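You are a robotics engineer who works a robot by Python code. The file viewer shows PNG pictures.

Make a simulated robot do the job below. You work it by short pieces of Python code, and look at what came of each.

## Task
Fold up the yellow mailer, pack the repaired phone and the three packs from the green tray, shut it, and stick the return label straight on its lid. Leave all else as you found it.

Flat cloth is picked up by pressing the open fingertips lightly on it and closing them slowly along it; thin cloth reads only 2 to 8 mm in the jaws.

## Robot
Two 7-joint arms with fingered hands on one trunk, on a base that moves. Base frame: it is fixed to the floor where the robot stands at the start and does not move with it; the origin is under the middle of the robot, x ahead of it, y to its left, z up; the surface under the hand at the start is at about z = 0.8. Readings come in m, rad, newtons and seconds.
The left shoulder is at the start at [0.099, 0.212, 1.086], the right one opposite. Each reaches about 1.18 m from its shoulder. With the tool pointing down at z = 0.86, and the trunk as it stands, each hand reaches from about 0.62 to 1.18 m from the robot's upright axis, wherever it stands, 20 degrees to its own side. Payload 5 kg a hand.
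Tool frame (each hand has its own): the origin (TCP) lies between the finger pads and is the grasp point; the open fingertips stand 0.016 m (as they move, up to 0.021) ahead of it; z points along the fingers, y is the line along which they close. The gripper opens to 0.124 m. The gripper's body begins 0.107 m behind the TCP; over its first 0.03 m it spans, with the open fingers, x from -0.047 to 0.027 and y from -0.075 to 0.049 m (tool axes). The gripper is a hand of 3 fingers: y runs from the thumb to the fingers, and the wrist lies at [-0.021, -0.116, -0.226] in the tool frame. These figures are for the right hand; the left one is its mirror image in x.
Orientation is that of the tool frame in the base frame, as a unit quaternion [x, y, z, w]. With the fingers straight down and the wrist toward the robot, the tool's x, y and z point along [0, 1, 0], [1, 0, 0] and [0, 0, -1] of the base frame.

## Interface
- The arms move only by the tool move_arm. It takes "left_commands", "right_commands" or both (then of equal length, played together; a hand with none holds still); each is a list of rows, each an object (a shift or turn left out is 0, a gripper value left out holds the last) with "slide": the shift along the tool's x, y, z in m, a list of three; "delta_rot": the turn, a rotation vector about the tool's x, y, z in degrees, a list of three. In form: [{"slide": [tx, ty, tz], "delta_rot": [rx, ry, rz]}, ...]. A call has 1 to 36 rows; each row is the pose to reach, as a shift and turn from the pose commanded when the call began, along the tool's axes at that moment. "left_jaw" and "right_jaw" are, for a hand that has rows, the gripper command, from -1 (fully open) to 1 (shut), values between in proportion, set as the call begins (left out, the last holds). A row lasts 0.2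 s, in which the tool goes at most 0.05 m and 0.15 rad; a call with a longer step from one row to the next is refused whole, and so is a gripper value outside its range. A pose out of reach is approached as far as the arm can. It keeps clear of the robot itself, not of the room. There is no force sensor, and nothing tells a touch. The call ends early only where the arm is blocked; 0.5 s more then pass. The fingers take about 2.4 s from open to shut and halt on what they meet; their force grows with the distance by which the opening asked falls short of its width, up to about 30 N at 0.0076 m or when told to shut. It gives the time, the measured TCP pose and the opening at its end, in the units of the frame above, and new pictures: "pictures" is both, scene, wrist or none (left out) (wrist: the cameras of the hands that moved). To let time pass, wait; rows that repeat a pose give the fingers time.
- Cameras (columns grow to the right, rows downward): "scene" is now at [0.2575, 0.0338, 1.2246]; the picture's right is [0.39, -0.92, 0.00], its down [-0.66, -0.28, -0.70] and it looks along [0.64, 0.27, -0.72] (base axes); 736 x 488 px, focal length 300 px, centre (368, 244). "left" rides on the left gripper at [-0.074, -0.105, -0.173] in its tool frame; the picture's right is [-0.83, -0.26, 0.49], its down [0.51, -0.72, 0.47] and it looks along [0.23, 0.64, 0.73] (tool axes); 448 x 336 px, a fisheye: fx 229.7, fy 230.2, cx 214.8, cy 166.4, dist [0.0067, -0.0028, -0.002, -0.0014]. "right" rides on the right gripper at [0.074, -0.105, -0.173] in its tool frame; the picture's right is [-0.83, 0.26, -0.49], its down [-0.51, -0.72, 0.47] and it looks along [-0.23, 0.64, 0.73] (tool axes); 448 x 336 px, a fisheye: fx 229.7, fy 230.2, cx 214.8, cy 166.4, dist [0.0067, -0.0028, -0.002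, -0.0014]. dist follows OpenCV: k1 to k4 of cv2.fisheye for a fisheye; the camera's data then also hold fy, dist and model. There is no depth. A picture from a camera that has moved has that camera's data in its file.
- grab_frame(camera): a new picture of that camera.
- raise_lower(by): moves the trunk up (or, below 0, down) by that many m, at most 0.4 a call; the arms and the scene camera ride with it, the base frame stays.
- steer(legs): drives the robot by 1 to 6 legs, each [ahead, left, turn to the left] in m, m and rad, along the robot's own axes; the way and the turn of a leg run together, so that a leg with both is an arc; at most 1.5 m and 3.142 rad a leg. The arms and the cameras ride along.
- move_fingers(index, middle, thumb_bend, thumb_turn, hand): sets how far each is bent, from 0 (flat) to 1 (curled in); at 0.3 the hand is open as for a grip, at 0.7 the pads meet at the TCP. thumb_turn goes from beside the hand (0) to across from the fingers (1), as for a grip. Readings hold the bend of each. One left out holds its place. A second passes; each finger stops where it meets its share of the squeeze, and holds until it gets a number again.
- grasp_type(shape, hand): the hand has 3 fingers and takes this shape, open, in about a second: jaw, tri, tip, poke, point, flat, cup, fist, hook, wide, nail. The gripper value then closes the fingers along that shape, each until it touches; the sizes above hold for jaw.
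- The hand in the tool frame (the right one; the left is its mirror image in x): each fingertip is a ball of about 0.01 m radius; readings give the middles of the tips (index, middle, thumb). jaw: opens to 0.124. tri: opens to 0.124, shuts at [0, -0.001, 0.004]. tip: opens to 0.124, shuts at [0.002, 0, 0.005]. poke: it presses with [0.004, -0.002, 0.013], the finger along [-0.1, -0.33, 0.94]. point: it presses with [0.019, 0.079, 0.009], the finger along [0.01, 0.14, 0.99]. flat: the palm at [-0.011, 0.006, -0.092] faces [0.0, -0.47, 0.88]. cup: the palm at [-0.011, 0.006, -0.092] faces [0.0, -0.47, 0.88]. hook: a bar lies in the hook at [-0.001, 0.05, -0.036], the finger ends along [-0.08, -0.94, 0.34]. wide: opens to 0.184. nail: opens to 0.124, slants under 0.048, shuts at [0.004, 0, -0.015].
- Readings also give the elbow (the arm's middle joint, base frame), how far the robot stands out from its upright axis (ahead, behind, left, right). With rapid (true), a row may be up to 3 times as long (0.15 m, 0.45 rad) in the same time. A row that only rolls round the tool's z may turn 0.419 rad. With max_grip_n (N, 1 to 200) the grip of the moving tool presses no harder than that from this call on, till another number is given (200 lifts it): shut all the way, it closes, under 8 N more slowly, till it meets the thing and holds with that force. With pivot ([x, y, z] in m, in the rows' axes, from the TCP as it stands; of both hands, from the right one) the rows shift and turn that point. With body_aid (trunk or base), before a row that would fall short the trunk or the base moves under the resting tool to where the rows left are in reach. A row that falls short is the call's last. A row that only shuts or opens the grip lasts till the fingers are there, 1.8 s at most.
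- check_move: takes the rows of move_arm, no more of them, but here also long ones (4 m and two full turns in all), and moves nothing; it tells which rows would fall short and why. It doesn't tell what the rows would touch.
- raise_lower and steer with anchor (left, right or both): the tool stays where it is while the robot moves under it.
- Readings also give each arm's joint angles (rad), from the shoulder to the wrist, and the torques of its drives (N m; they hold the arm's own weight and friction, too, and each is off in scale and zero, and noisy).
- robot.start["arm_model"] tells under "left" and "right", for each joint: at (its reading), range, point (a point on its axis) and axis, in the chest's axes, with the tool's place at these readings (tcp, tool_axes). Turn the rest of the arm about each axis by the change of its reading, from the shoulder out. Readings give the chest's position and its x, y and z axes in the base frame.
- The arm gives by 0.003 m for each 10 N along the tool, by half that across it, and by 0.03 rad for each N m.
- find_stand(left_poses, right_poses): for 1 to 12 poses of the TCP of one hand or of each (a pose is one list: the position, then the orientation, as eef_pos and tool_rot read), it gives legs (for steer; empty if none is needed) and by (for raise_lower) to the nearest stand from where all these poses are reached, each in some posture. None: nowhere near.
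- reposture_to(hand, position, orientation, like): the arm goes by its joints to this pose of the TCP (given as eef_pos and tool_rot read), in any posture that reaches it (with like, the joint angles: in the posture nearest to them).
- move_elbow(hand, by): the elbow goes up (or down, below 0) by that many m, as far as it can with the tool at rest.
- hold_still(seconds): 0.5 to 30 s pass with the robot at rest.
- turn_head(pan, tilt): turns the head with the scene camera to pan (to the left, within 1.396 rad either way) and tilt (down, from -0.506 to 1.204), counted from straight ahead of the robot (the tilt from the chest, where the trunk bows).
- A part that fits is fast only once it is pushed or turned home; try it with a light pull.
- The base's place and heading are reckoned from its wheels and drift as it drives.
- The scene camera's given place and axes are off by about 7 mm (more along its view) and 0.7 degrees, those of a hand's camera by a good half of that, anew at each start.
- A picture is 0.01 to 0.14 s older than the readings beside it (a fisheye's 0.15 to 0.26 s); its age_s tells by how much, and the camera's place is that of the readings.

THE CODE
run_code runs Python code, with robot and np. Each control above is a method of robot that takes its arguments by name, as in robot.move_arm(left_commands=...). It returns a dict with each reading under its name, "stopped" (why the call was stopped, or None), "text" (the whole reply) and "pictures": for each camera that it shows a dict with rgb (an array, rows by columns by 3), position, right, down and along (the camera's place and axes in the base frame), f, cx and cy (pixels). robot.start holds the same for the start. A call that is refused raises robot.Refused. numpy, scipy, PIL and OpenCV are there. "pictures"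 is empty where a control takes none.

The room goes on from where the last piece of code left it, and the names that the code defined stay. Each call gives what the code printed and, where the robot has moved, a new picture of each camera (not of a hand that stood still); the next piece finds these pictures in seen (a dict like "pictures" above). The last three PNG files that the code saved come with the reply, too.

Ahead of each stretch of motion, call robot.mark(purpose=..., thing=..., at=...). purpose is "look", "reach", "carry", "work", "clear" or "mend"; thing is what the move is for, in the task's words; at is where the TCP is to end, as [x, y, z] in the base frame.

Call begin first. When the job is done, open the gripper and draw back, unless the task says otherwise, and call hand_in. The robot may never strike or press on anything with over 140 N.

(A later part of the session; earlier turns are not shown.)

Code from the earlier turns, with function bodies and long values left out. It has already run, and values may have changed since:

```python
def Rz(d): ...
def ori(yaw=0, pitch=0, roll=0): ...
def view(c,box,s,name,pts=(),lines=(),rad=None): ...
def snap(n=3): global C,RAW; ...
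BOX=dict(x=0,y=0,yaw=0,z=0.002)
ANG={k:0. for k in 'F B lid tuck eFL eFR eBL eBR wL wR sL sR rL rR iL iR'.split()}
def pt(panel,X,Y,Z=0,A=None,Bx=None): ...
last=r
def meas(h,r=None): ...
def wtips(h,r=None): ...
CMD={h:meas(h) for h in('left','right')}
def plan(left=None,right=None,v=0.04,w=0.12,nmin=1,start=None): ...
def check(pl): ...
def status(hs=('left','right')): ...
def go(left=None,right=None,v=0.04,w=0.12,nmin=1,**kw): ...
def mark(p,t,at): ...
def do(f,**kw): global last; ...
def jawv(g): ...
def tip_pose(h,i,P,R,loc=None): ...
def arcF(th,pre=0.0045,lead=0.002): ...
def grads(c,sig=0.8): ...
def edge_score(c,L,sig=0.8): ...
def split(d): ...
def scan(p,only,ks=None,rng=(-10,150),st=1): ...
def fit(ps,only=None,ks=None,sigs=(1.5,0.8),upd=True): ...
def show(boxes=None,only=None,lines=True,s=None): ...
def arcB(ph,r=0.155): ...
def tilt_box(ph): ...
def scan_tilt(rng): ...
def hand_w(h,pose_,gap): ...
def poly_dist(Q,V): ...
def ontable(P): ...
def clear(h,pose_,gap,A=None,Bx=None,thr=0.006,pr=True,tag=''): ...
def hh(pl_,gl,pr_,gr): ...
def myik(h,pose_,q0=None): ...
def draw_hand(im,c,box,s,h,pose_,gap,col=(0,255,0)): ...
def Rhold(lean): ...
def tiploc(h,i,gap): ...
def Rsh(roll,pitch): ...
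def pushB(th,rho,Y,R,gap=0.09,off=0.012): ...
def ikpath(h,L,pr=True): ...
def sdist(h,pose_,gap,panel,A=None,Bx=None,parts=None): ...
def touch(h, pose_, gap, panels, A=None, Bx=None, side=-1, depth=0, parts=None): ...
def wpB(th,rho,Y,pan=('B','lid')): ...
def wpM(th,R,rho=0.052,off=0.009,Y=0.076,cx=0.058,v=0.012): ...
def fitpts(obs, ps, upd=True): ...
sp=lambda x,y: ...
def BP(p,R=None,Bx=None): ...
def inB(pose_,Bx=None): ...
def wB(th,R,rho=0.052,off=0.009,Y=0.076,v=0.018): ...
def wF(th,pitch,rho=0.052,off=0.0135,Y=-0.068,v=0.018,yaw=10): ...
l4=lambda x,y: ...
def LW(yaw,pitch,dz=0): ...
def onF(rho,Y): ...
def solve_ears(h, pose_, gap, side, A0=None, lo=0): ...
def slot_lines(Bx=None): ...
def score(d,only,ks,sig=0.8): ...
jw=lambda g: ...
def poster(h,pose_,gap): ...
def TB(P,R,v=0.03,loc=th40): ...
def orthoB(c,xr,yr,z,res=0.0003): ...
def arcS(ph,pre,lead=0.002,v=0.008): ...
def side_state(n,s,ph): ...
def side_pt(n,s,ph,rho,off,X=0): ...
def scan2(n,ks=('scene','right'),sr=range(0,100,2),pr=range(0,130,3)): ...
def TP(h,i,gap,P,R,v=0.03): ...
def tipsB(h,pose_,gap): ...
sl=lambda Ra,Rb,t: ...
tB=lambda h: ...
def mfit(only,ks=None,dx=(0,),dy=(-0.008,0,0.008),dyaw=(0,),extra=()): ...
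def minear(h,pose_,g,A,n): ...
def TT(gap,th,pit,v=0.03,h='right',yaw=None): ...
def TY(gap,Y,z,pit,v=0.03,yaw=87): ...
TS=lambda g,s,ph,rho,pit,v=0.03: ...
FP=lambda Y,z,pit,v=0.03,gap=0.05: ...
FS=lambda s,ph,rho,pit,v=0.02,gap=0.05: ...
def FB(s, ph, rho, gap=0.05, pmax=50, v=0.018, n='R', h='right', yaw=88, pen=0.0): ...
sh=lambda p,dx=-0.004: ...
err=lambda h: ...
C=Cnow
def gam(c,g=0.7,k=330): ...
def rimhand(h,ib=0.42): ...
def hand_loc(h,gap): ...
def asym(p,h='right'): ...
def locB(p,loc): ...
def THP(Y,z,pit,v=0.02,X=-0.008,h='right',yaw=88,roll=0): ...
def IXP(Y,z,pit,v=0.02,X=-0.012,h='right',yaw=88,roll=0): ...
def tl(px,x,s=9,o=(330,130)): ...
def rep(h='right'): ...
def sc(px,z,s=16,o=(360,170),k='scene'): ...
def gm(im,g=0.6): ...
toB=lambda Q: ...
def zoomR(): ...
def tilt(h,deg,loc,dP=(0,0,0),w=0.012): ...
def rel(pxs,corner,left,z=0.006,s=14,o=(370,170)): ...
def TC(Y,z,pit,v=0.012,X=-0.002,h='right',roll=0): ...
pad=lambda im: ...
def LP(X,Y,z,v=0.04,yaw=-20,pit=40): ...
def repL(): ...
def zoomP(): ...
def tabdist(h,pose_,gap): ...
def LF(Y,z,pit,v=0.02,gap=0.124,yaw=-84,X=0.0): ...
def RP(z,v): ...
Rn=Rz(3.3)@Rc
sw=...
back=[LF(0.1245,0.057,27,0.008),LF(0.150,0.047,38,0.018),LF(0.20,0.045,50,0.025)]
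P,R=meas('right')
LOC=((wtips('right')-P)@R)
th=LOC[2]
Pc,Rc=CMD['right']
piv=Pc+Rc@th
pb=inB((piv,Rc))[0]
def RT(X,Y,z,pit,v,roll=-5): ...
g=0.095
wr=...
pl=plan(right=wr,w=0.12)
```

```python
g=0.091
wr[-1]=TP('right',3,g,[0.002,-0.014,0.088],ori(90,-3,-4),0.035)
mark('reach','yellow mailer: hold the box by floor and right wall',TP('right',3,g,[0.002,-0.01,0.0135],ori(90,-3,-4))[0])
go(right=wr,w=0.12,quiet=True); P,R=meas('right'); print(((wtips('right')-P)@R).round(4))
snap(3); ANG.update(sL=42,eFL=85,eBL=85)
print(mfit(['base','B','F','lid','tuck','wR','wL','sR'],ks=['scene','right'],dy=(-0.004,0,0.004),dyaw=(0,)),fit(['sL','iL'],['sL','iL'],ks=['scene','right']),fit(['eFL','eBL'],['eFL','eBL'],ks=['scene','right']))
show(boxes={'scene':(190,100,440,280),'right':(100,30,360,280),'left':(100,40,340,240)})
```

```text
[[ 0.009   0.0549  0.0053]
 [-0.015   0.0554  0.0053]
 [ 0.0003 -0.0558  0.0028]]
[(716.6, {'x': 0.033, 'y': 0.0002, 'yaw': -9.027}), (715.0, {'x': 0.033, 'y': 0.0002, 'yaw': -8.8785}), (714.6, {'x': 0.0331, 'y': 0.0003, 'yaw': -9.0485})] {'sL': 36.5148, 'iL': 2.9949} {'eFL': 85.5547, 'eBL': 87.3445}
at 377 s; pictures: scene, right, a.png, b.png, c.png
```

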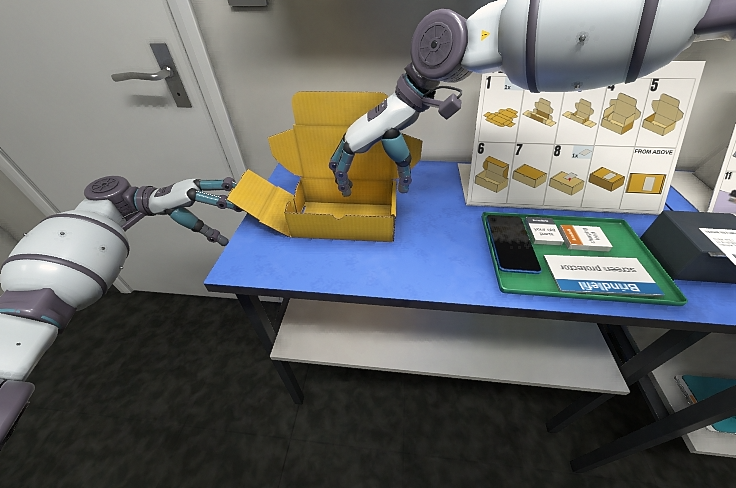

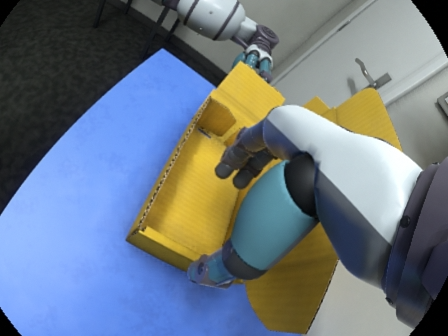

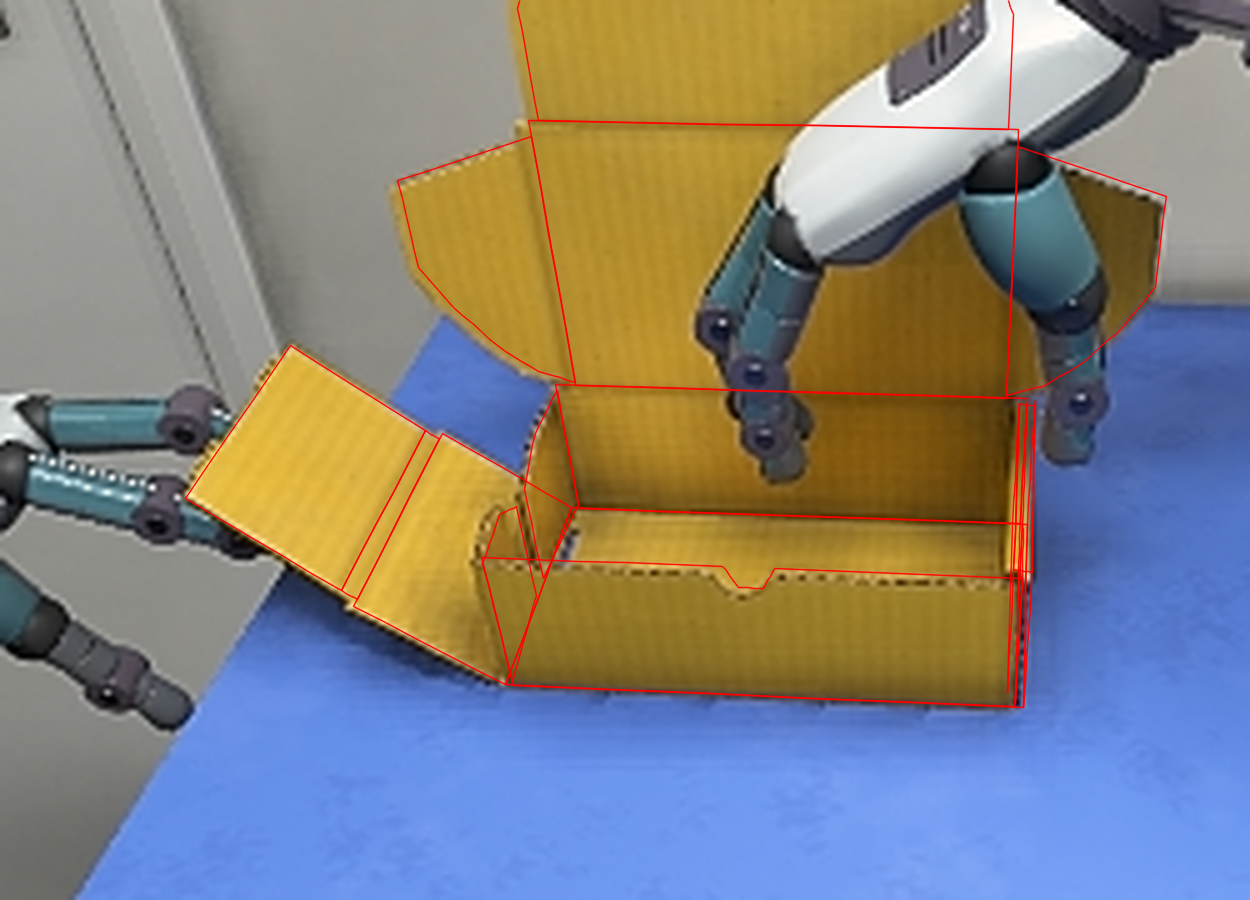

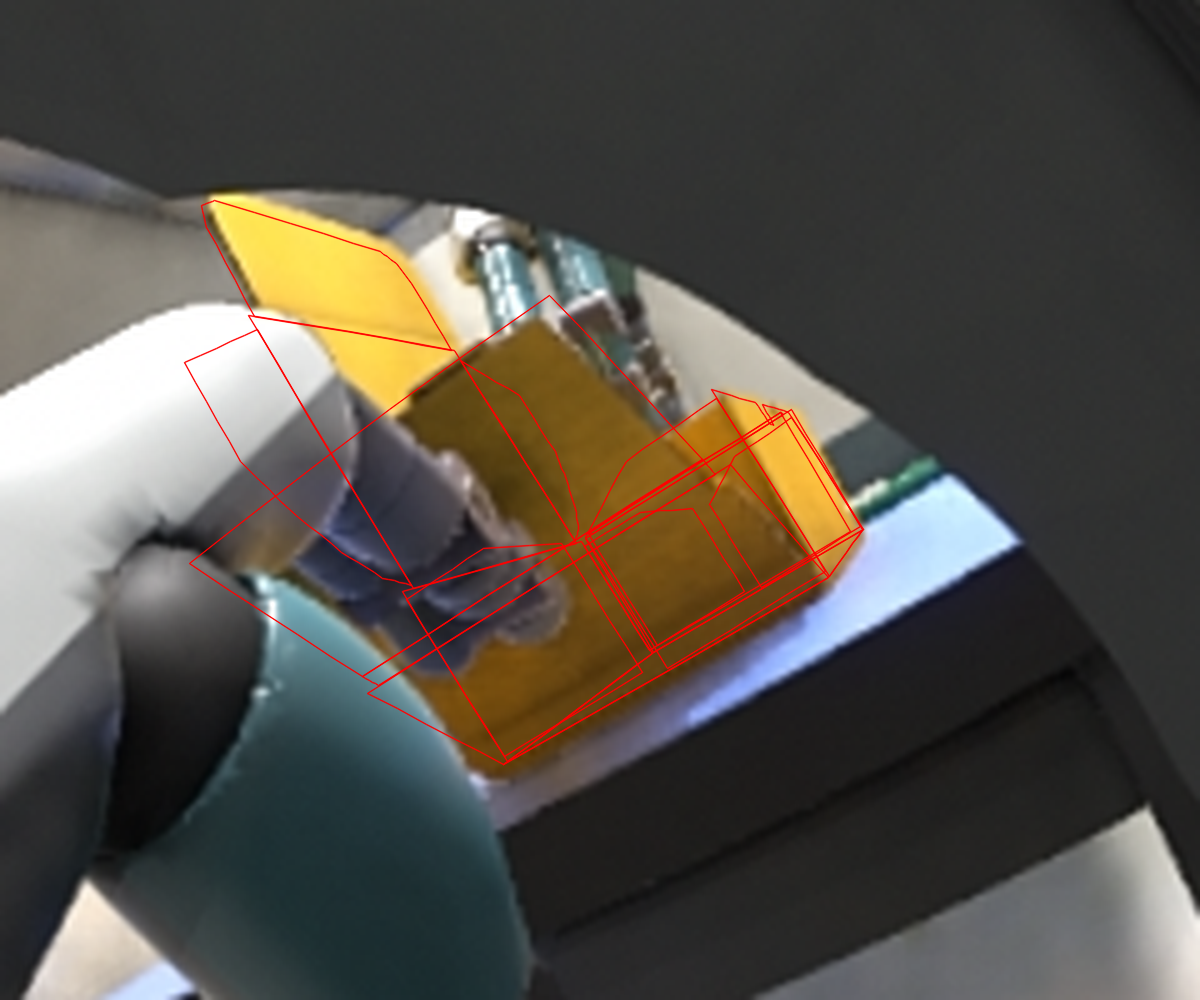

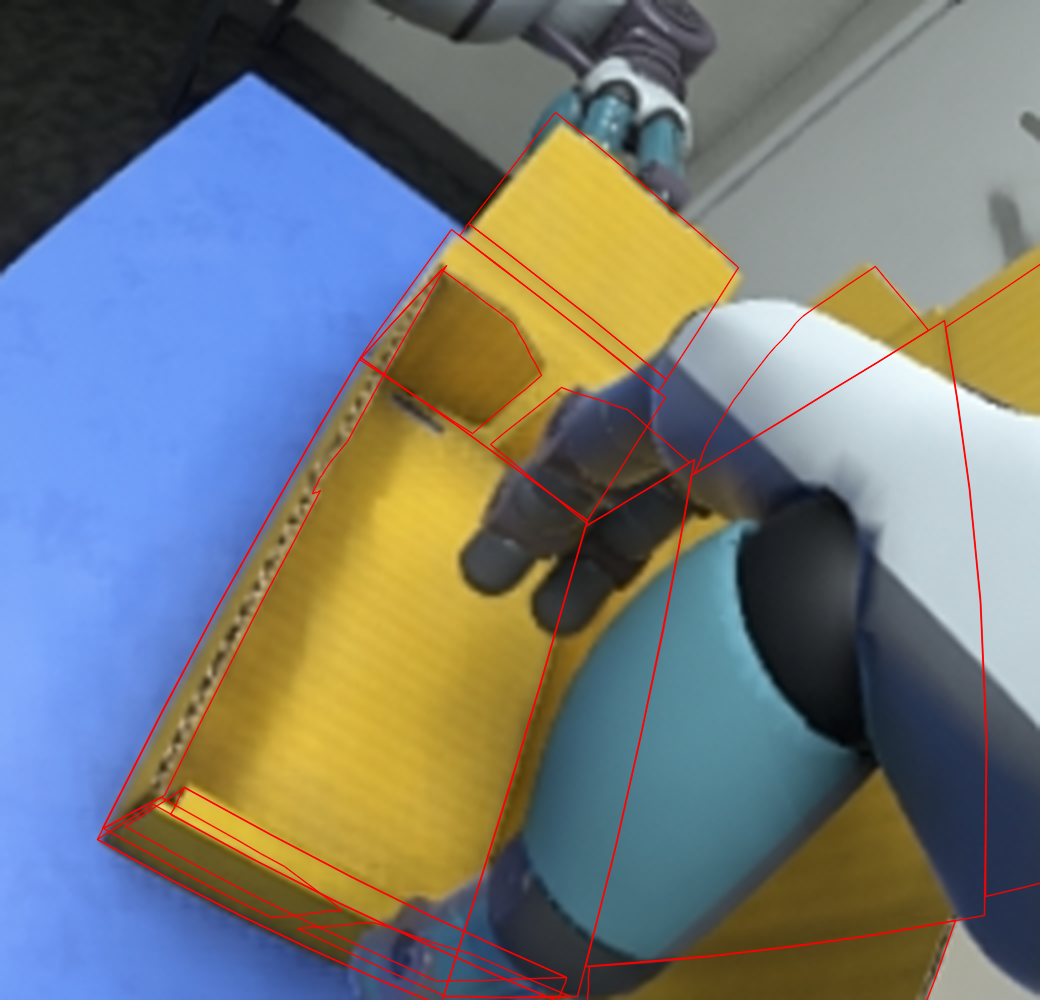

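```python
BOX.update(x=0.033,y=0.002,yaw=-9)
g=0.091
wr=[TP('right',3,g,[0.002,-0.015,0.03],ori(90,-3,-4),0.025),TP('right',3,g,[0.002,-0.011,0.016],ori(90,-3,-4),0.01),TP('right',3,g,[0.002,-0.0105,0.003],ori(90,-3,-4),0.006)]
pinR=TP('right',3,g,[0.002,-0.0105,0.013],ori(90,-3,-4))
def FBL(s,ph,rho=0.047,pmax=56,v=0.016):
    A=side_state('L',s,ph); Pf=pt('iL',0.0,0.183+rho,-0.013,A,dict(x=0,y=0,yaw=0))
    for pit in np.arange(10,pmax+0.1,0.5):
        p=TP('left',3,0.05,Pf,ori(-88,pit,3),v); th=tipsB('left',p,0.05)[2]
        d=(th[1]-0.1085)*np.sin(np.radians(s))-(th[2]-0.003)*np.cos(np.radians(s))
        if d<=0.0135 and th[2]<0.003+0.06*np.sin(np.radians(s)): break
    return p,pit,round(d,4)
def THL(Y,z,pit,gap=0.05,v=0.016): return TP('left',2,gap,[-0.004,Y,z],ori(-88,pit,3),v)
st=[(30,0),(42,8),(50,25),(56,48),(66,70),(78,88),(90,102)]
wl=[]
for s,ph in st:
    p,pit,d=FBL(s,ph); wl.append(p); A=side_state('L',s,ph)
    print(s,ph,pit,d,tipsB('left',p,0.05)[[0,2]].tolist(),clear('left',p,0.05,A,thr=0.003,pr=False),tabdist('left',p,0.05),hh(p,0.05,pinR,g))
for z,pit,ph in [(0.054,12,110),(0.059,0,120),(0.056,-3,126)]:
    p=THL(0.1215,z,pit); wl.append(p); print(tipsB('left',p,0.05)[[0,2]].tolist(),clear('left',p,0.05,side_state('L',90,ph),thr=0.008,pr=False),hh(p,0.05,pinR,g))
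check(plan(left=wl,w=0.09))
```

```text
30 0 56.0 0.0832 [[-0.012, 0.2193, 0.0521], [-0.0055, 0.261, -0.005]] ['md3-iL(in) -8'] ('th3', 0.0168) ('ix3', 'md2', 0.199)
42 8 56.0 0.0759 [[-0.012, 0.2028, 0.0805], [-0.0055, 0.2445, 0.0233]] ['ix3-iL(out) -10'] ('th3', 0.0136) ('ix3', 'md2', 0.184)
50 25 56.0 0.0586 [[-0.012, 0.1789, 0.1026], [-0.0055, 0.2206, 0.0454]] ['ix3-iL(out) -3'] ('th3', 0.0328) ('ix3', 'md2', 0.164)
56 48 56.0 0.0369 [[-0.012, 0.1478, 0.1143], [-0.0055, 0.1895, 0.0571]] ['ix3-iL(out) 0'] ('th3', 0.0444) ('md3', 'md2', 0.138)
66 70 56.0 0.0169 [[-0.012, 0.1089, 0.1132], [-0.0055, 0.1506, 0.056]] ['th3-sL(out) 2', 'ix3-iL(out) 0'] ('th3', 0.0434) ('md3', 'md1', 0.101)
78 88 36.5 0.0134 [[-0.012, 0.0756, 0.0984], [-0.0061, 0.134, 0.0584]] ['th3-sL(out) -1', 'ix3-iL(out) 0'] ('th3', 0.0457) ('md3', 'md1', 0.065)
90 102 18.0 0.0134 [[-0.012, 0.0538, 0.0773], [-0.0065, 0.1219, 0.0577]] ['th3-eFL(out) -1', 'th3-sL(out) -1', 'ix3-iL(out) 0'] ('th3', 0.0451) ('md2', 'md1', 0.033)
[[-0.0095, 0.0517, 0.0663], [-0.004, 0.1215, 0.054]] ['th3-eFL(out) -2', 'th3-eBL(out) 3', 'th3-sL(out) -1', 'ix3-iL(out) -2'] ('md2', 'md1', 0.025)
[[-0.0094, 0.0507, 0.0566], [-0.004, 0.1215, 0.059]] ['th3-eFL(out) -0', 'th3-eBL(out) 3', 'th3-sL(out) -1', 'th3-rL(out) 5', 'ix3-iL(out) -1'] ('md2', 'md1', 0.014)
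[[-0.0094, 0.0509, 0.0499], [-0.004, 0.1215, 0.056]] ['th3-eFL(out) -1', 'th3-eBL(out) 3', 'th3-sL(out) -1', 'th3-rL(in) 6', 'ix3-iL(out) -1'] ('md2', 'md1', 0.009)
every row is in reach
left fingertips at the last pose, as now bent (base frame): [[0.665, 0.563, 0.848], [0.69, 0.564, 0.849], [0.633, 0.698, 0.859]]
at 379 s; pictures: scene
```

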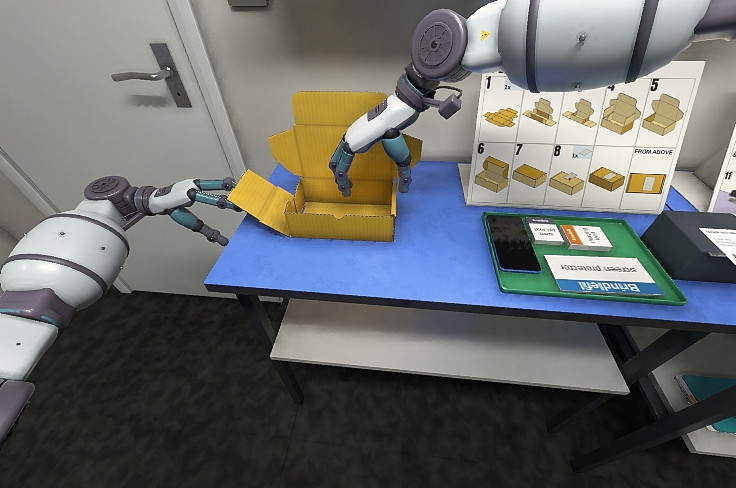

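```python
import inspect
for p in wr: print(locB(p,np.zeros(3)), inB(p) if False else '', p[2])
for p in wl: print(tipsB('left',p,0.05).tolist(), p[2])
```

```text
[-0.0023 -0.0705  0.0376]  0.025
[-0.0023 -0.0665  0.0236]  0.01
[-0.0023 -0.066   0.0106]  0.006
[[-0.012, 0.2193, 0.0521], [0.012, 0.2212, 0.0528], [-0.0055, 0.261, -0.005]] 0.016
[[-0.012, 0.2028, 0.0805], [0.012, 0.2046, 0.0812], [-0.0055, 0.2445, 0.0233]] 0.016
[[-0.012, 0.1789, 0.1026], [0.012, 0.1808, 0.1033], [-0.0055, 0.2206, 0.0454]] 0.016
[[-0.012, 0.1478, 0.1143], [0.012, 0.1496, 0.115], [-0.0055, 0.1895, 0.0571]] 0.016
[[-0.012, 0.1089, 0.1132], [0.012, 0.1108, 0.1139], [-0.0055, 0.1506, 0.056]] 0.016
[[-0.012, 0.0756, 0.0984], [0.012, 0.0772, 0.0995], [-0.0061, 0.134, 0.0584]] 0.016
[[-0.012, 0.0538, 0.0773], [0.012, 0.055, 0.0784], [-0.0065, 0.1219, 0.0577]] 0.016
[[-0.0095, 0.0517, 0.0663], [0.0145, 0.0528, 0.0675], [-0.004, 0.1215, 0.054]] 0.016
[[-0.0094, 0.0507, 0.0566], [0.0145, 0.0515, 0.0578], [-0.004, 0.1215, 0.059]] 0.016
[[-0.0094, 0.0509, 0.0499], [0.0145, 0.0517, 0.0511], [-0.004, 0.1215, 0.056]] 0.016
at 379 s; pictures: none, as the robot has not moved
```

```python
snap(); show(only=['base','B','F','lid','tuck','wR','wL','sR','sL','iL'])
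status()
```

```text
left tcp [ 0.0623  0.2551 -0.008 ] err mm [ 0.6  0.5 -0.8] rot err deg [-0.2  0.1  0. ] gap 0.1159 bend [0.32, 0.3, 0.34, 0.97]
   tips [[0.0521, 0.2091, 0.0394], [0.0756, 0.2036, 0.0438], [0.0642, 0.3, -0.0652]] q [ 1.46  0.63 -0.52  1.    2.32 -1.62 -1.5 ] tau [31.05, 16.79, 12.49, 15.2, 2.16, 0.09, 0.55] elbow [-0.35  0.48  0.04]
right tcp [ 0.0178 -0.0617  0.0956] err mm [-0.9 -0.  -0. ] rot err deg [ 0.  -0.1 -0. ] gap 0.0887 bend [0.41, 0.41, 0.42, 0.99]
   tips [[0.0179, -0.0065, 0.0868], [0.0416, -0.0096, 0.0885], [0.009, -0.1168, 0.0957]] q [ 2.63  0.67 -2.08  1.71 -0.95  0.76  2.46] tau [42.38, -3.28, 16.59, -5.64, 0.68, -0.94, -0.04] elbow [-0.28 -0.49  0.43]
at 383 s; pictures: a.png, b.png, c.png
```

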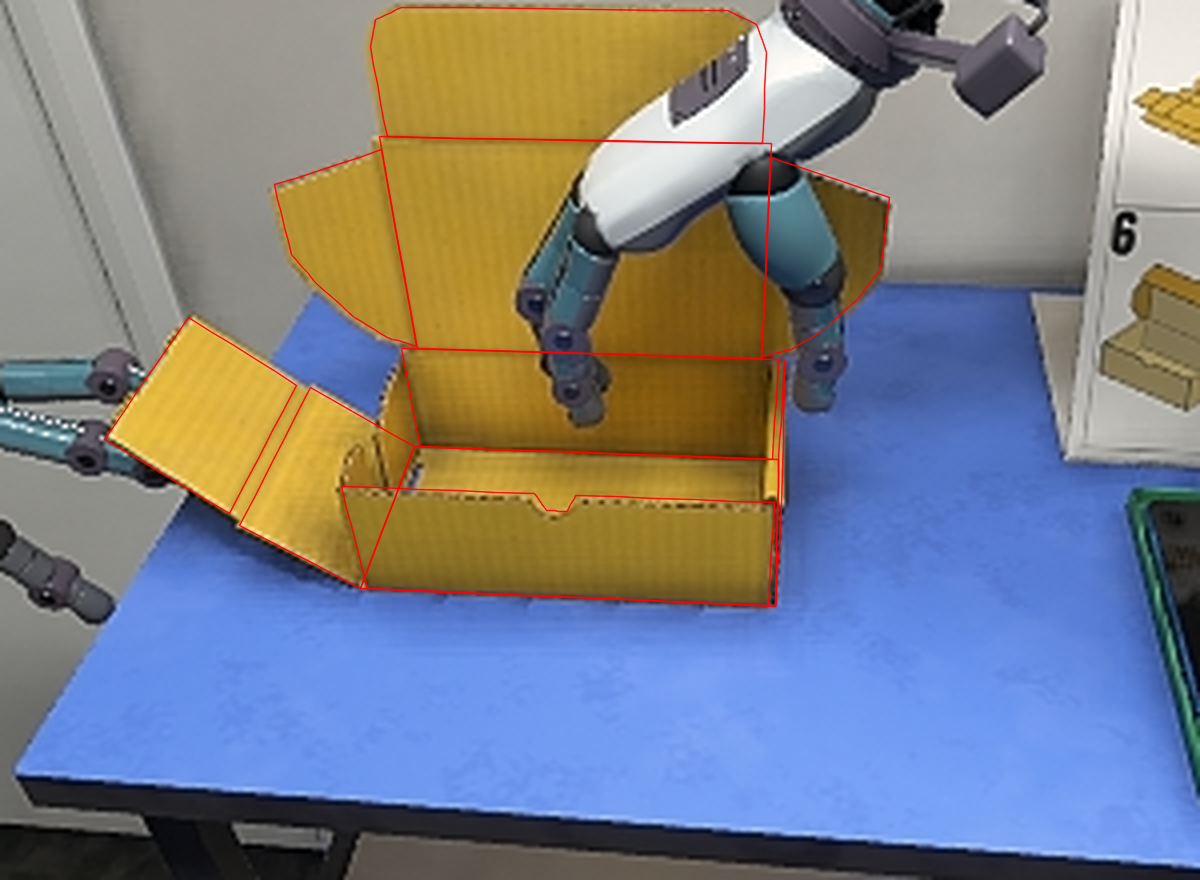

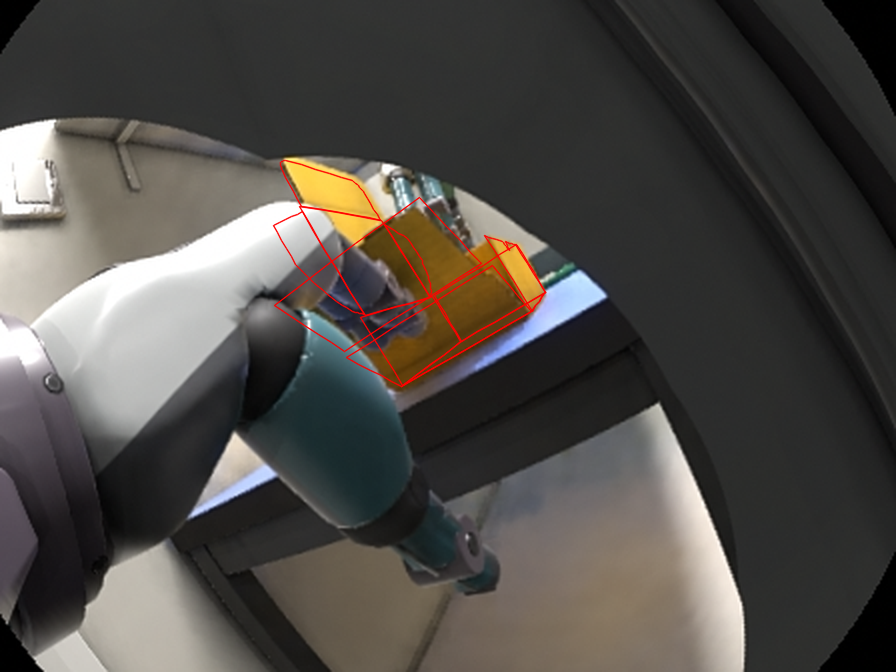

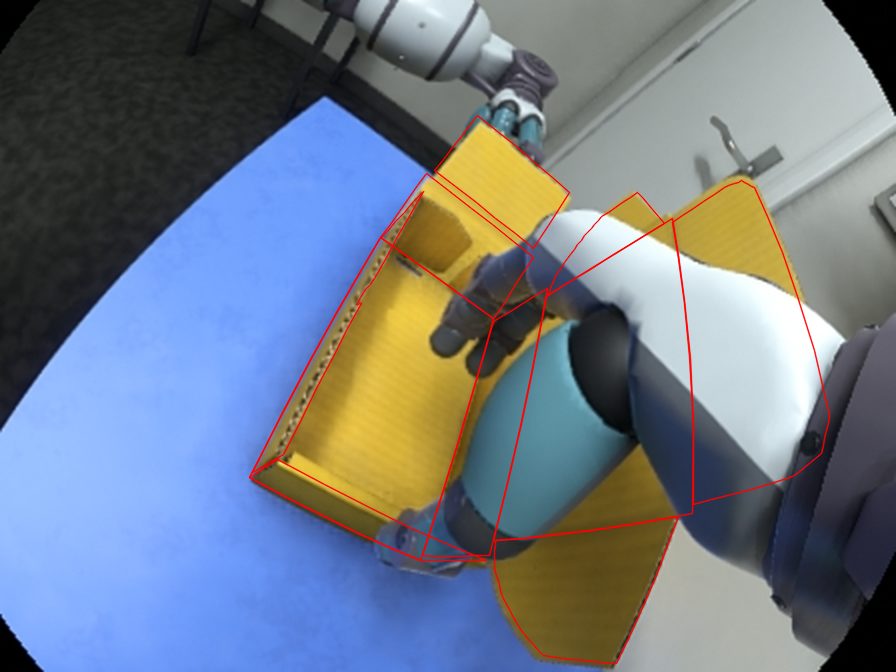

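```python
mark('reach','yellow mailer (hold it down)',wr[-1][0])
go(right=wr)
do('hold_still',seconds=0.5); print(tB('right'),err('right'))
snap(); show(only=['base','B','F','lid','tuck','wR','wL','sR','sL','iL'])
```

```text
right tcp [ 0.0212 -0.0628  0.0198] err mm [0.8 0.  9.2] rot err deg [ 1.5 -0.4  0.1] gap 0.0879 bend [0.42, 0.41, 0.42, 0.99]
   tips [[0.0225, -0.0088, 0.0149], [0.0449, -0.0106, 0.0142], [0.0124, -0.1179, 0.0184]] q [ 2.52  0.67 -2.1   1.7  -1.    0.66  2.42] tau [32.13, -3.72, 9.77, -1.48, -0.46, 0.32, -0.28] elbow [-0.26 -0.49  0.39]
[[-0.0087 -0.0132  0.0121]
 [ 0.0137 -0.0106  0.0151]
 [-0.0016 -0.1218  0.0184]] [ 0.0008 -0.0001  0.0097]
at 388 s; pictures: scene, right, a.png, b.png, c.png
```

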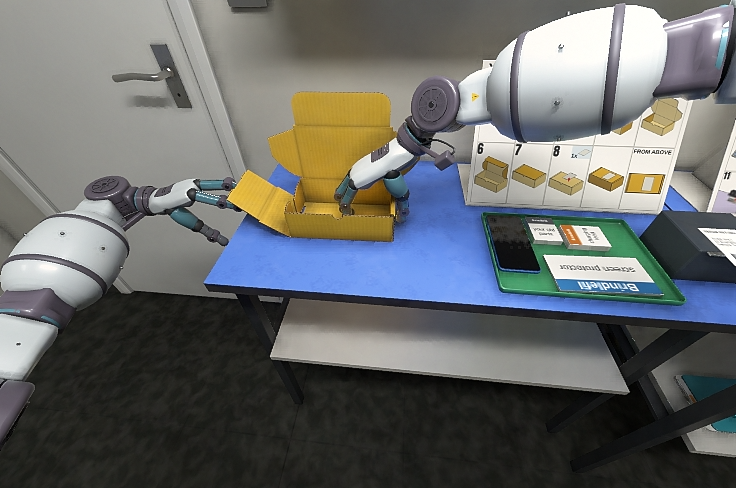

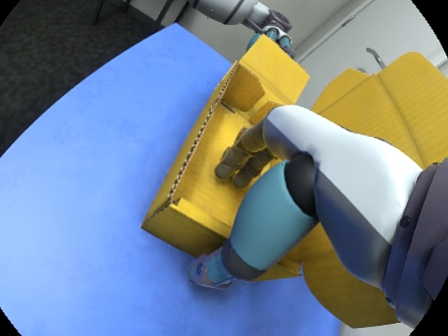

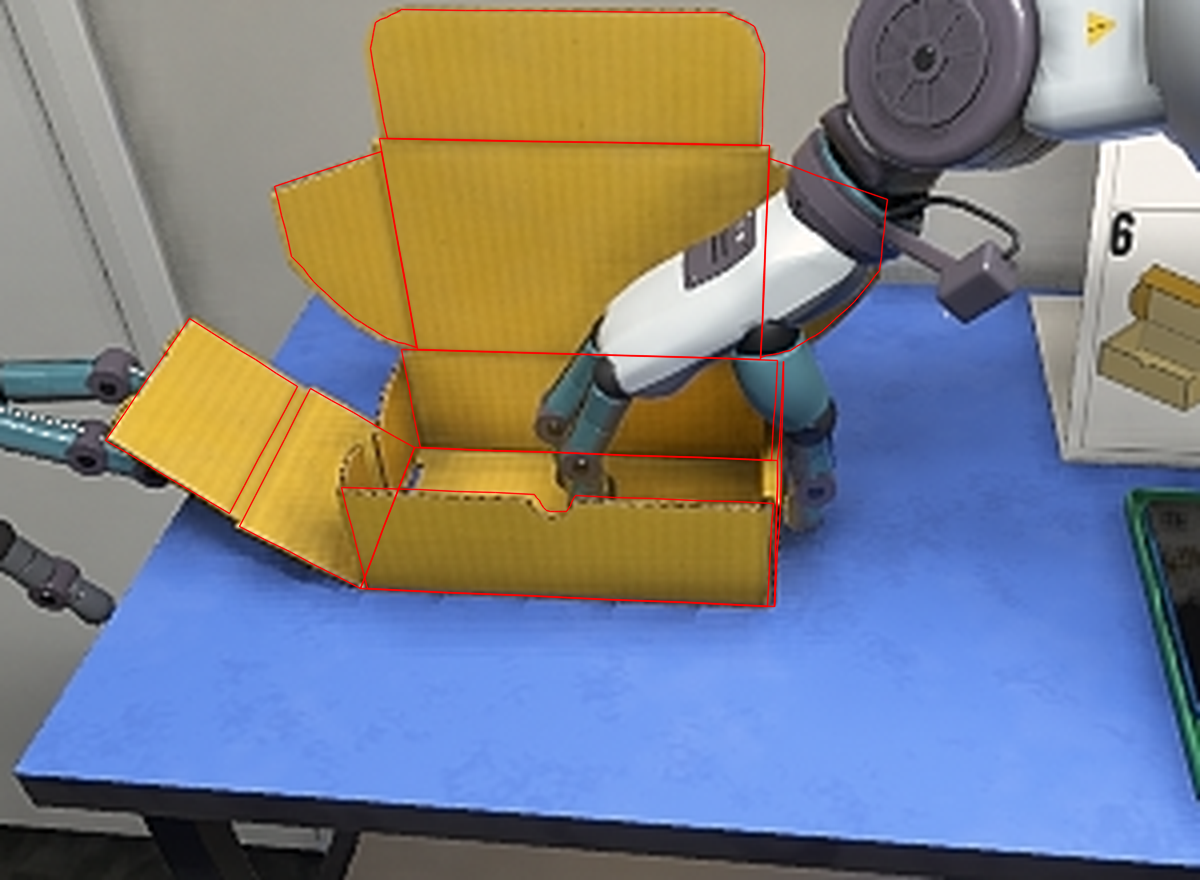

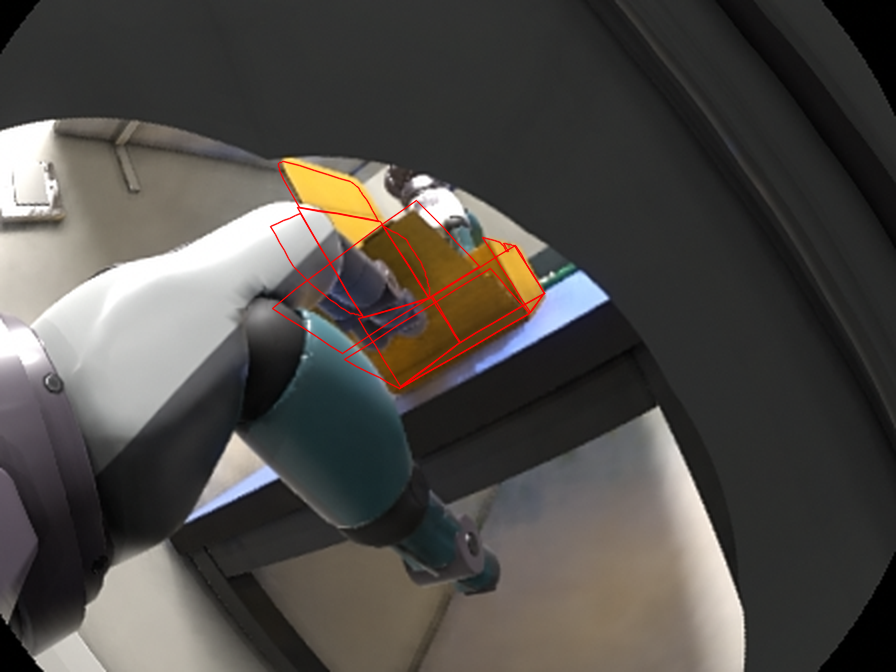

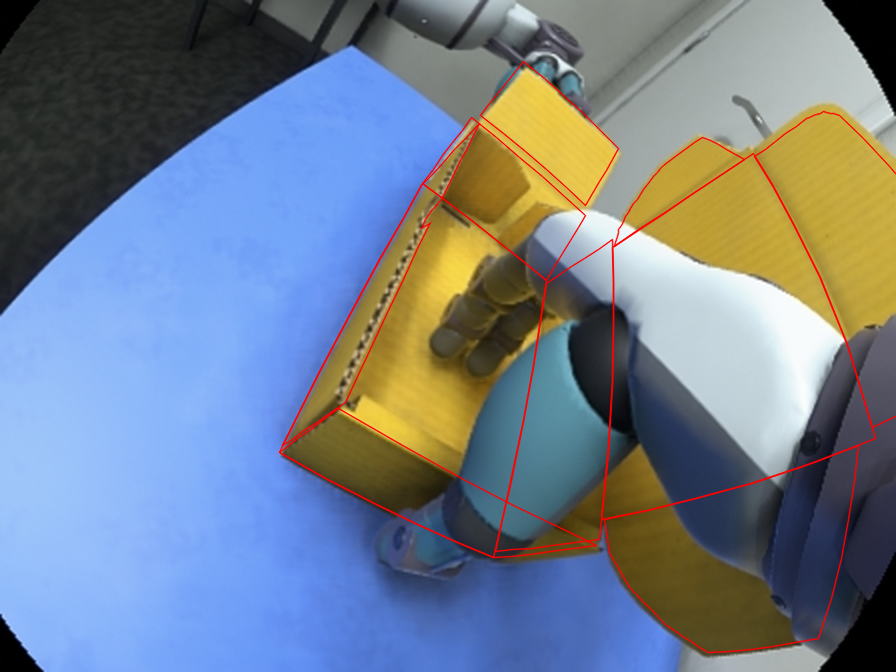

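```python
mark('work','yellow mailer (roll the left wall over)',wl[6][0])
d0=np.linalg.norm(wl[0][0]-CMD['left'][0]); print(d0)
w0=(wl[0][0],wl[0][1],d0/6.5)
go(left=[w0]+list(wl[1:7]),lj=jawv(0.05),w=0.09)
print(tB('left'),err('left'),tB('right'))
snap(); ANG.update(side_state('L',88,100)); show(only=['base','B','F','lid','tuck','wR','wL','sR','sL','iL'])
```

```text
0.0351336178754072
left tcp [0.0422 0.0899 0.0714] err mm [ 0.6 -1.1 -0.1] rot err deg [0.2 0.1 0. ] gap 0.0515 bend [0.54, 0.54, 0.53, 1.0]
   tips [[0.0286, 0.0564, 0.0771], [0.0535, 0.055, 0.079], [0.048, 0.1229, 0.0573]] q [ 1.7   0.63 -0.82  1.46  1.91 -1.4  -1.05] tau [32.6, 7.04, 17.85, 9.72, 1.6, 0.67, 0.58] elbow [-0.29  0.47  0.11]
[[-0.0129  0.053   0.0771]
 [ 0.012   0.0556  0.079 ]
 [-0.0041  0.1218  0.0573]] [ 0.0006 -0.0011 -0.0001] [[-0.0095 -0.01    0.0127]
 [ 0.0158 -0.0093  0.0145]
 [-0.0003 -0.122   0.017 ]]
at 393 s; pictures: scene, right, left, a.png, b.png, c.png
```

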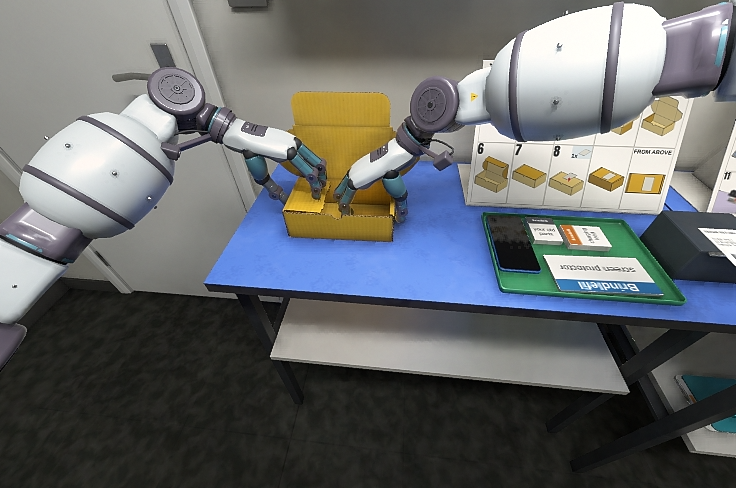

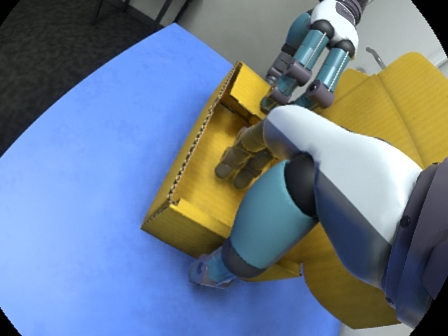

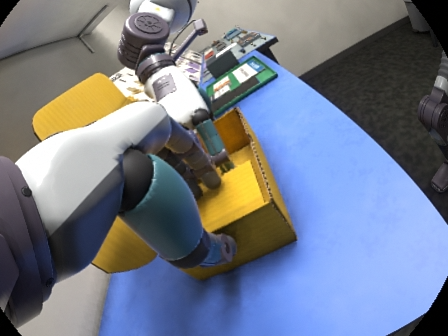

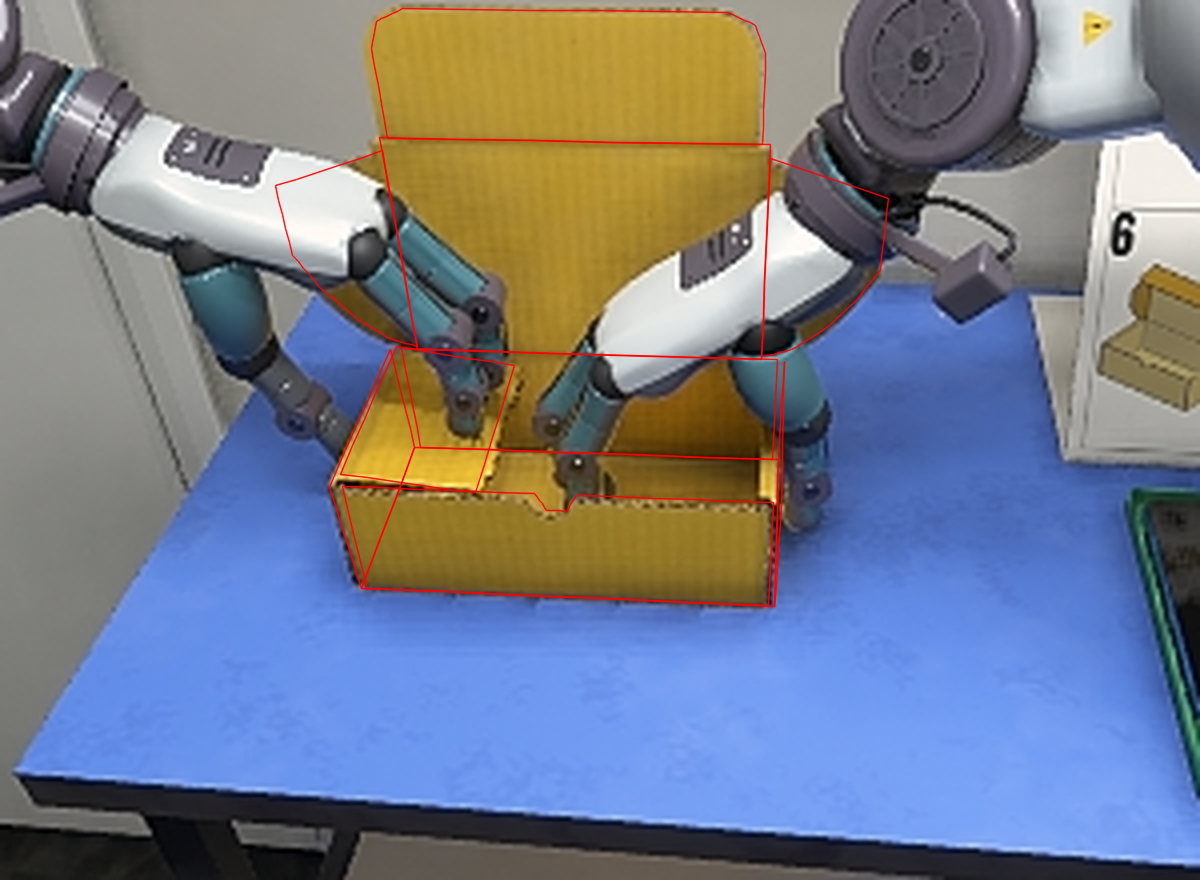

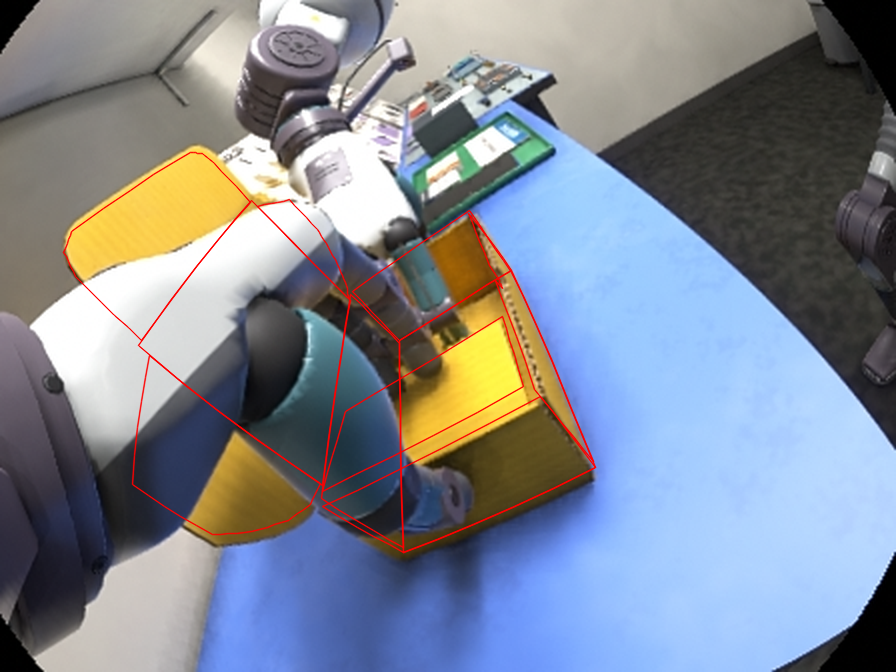

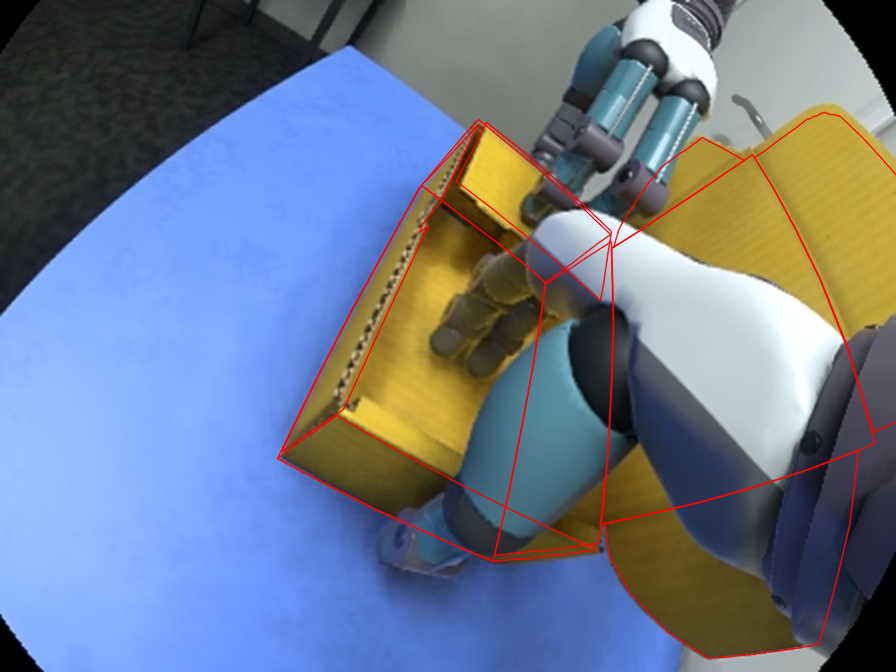

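```python
import linecache
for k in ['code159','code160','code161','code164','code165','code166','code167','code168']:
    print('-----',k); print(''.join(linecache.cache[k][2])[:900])
pr_=meas('right')
seq=[(wl[7],0.05),(wl[8],0.05),(wl[9],0.05),(TC(0.095,0.045,-3,h='left',roll=-3),0.036),(TC(0.0985,0.035,-3,h='left',roll=-3),0.028),(TC(0.1005,0.0235,-3,h='left',roll=-3),0.022)]
for p,g in seq:
    print(tipsB('left',p,g).tolist(),hh(p,g,pr_,0.088)); clear('left',p,g,dict(sL=90,rL=70,iL=80),thr=0.004)
print(wl[9][1],TC(0.1005,0.0235,-3,h='left',roll=-3)[1])
```

```text
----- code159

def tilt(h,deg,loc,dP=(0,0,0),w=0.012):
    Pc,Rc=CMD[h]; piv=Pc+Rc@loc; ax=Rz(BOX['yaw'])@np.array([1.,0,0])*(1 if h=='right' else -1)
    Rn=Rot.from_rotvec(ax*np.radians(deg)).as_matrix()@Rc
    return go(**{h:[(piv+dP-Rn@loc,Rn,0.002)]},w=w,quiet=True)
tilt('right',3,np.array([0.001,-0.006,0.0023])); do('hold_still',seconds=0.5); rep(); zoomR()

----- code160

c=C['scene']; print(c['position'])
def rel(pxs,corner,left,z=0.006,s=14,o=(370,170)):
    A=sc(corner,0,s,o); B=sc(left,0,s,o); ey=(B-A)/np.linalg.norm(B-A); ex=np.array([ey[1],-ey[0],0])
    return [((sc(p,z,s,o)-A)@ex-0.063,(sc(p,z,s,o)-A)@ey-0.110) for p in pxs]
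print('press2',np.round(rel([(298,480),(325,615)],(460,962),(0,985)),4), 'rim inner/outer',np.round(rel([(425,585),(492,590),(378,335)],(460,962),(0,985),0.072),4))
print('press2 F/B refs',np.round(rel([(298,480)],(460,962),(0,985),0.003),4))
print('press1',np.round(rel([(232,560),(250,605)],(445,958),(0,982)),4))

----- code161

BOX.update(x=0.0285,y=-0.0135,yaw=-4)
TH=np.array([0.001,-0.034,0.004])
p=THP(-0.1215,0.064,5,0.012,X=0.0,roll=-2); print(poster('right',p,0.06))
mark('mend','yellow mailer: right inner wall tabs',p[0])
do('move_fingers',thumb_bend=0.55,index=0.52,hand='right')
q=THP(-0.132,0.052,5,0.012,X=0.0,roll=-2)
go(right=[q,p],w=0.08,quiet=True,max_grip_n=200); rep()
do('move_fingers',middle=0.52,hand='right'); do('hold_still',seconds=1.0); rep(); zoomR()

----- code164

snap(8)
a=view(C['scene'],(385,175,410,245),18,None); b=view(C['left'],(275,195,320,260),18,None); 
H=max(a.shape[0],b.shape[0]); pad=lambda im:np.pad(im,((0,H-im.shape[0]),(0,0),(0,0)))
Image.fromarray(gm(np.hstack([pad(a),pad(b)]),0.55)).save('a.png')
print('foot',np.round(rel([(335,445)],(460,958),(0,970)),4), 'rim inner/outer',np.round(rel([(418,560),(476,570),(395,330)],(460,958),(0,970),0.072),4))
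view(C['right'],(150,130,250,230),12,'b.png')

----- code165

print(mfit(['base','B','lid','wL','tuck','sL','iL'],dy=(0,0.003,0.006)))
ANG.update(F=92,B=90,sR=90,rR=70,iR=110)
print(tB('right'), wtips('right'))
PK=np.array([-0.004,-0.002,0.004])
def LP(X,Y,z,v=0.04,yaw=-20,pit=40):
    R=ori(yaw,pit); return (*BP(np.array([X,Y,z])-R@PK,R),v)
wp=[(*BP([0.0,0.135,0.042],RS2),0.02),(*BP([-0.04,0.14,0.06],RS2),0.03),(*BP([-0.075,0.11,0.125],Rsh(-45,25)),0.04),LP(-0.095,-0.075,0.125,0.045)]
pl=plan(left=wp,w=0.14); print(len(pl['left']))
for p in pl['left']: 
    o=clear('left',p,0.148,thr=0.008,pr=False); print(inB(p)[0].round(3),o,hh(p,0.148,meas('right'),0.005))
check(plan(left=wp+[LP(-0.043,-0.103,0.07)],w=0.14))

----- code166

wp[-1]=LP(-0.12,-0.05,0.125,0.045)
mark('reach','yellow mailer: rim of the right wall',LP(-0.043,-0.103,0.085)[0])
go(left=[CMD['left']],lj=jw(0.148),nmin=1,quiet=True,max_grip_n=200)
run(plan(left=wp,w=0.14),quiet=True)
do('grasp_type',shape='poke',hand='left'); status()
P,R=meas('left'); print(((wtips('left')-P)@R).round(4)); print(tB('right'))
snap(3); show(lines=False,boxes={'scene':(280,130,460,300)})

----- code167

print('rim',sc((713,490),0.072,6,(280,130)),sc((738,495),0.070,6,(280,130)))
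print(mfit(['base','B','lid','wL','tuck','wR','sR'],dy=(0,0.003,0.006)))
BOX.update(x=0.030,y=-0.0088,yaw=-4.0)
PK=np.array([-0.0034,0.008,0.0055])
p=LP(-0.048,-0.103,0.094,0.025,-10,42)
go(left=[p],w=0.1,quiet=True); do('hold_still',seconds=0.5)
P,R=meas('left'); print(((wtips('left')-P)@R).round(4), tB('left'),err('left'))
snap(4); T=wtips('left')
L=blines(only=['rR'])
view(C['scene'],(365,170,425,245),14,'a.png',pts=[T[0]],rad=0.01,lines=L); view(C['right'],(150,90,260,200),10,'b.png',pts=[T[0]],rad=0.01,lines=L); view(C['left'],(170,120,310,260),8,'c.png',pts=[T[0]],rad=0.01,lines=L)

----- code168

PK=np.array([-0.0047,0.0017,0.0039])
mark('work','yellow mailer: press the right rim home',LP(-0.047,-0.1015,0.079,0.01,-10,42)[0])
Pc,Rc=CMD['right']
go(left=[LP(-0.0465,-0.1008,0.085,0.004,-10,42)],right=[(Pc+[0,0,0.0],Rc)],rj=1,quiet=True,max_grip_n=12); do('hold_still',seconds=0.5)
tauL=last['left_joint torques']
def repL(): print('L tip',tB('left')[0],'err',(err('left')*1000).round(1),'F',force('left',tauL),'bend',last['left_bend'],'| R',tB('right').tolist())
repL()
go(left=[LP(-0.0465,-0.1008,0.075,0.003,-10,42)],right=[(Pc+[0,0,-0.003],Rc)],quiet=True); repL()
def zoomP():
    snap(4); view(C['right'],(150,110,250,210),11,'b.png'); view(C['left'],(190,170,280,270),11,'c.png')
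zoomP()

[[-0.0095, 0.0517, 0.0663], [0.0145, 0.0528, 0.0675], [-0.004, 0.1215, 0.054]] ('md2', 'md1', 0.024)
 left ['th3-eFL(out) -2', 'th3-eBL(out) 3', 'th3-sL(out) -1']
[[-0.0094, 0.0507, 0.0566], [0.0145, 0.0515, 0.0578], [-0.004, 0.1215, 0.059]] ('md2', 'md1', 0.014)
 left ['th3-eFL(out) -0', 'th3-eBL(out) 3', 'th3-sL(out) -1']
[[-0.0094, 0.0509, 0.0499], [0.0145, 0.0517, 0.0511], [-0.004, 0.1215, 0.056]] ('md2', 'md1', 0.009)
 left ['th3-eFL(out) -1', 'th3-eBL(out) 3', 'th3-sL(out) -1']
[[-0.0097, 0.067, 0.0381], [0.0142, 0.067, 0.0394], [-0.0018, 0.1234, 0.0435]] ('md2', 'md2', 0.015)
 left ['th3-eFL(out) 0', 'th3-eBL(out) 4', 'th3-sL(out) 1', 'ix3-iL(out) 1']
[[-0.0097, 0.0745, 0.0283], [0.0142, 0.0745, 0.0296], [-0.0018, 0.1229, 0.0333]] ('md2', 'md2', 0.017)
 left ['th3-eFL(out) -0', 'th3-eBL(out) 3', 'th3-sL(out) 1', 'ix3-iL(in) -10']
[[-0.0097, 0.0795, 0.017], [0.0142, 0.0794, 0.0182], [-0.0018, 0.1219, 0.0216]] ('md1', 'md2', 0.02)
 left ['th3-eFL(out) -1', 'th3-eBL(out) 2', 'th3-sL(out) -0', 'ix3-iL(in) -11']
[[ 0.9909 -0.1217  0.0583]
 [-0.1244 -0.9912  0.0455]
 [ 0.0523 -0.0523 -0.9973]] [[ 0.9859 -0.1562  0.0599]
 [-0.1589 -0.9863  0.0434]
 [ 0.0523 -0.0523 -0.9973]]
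at 393 s; pictures: none, as the robot has not moved
```

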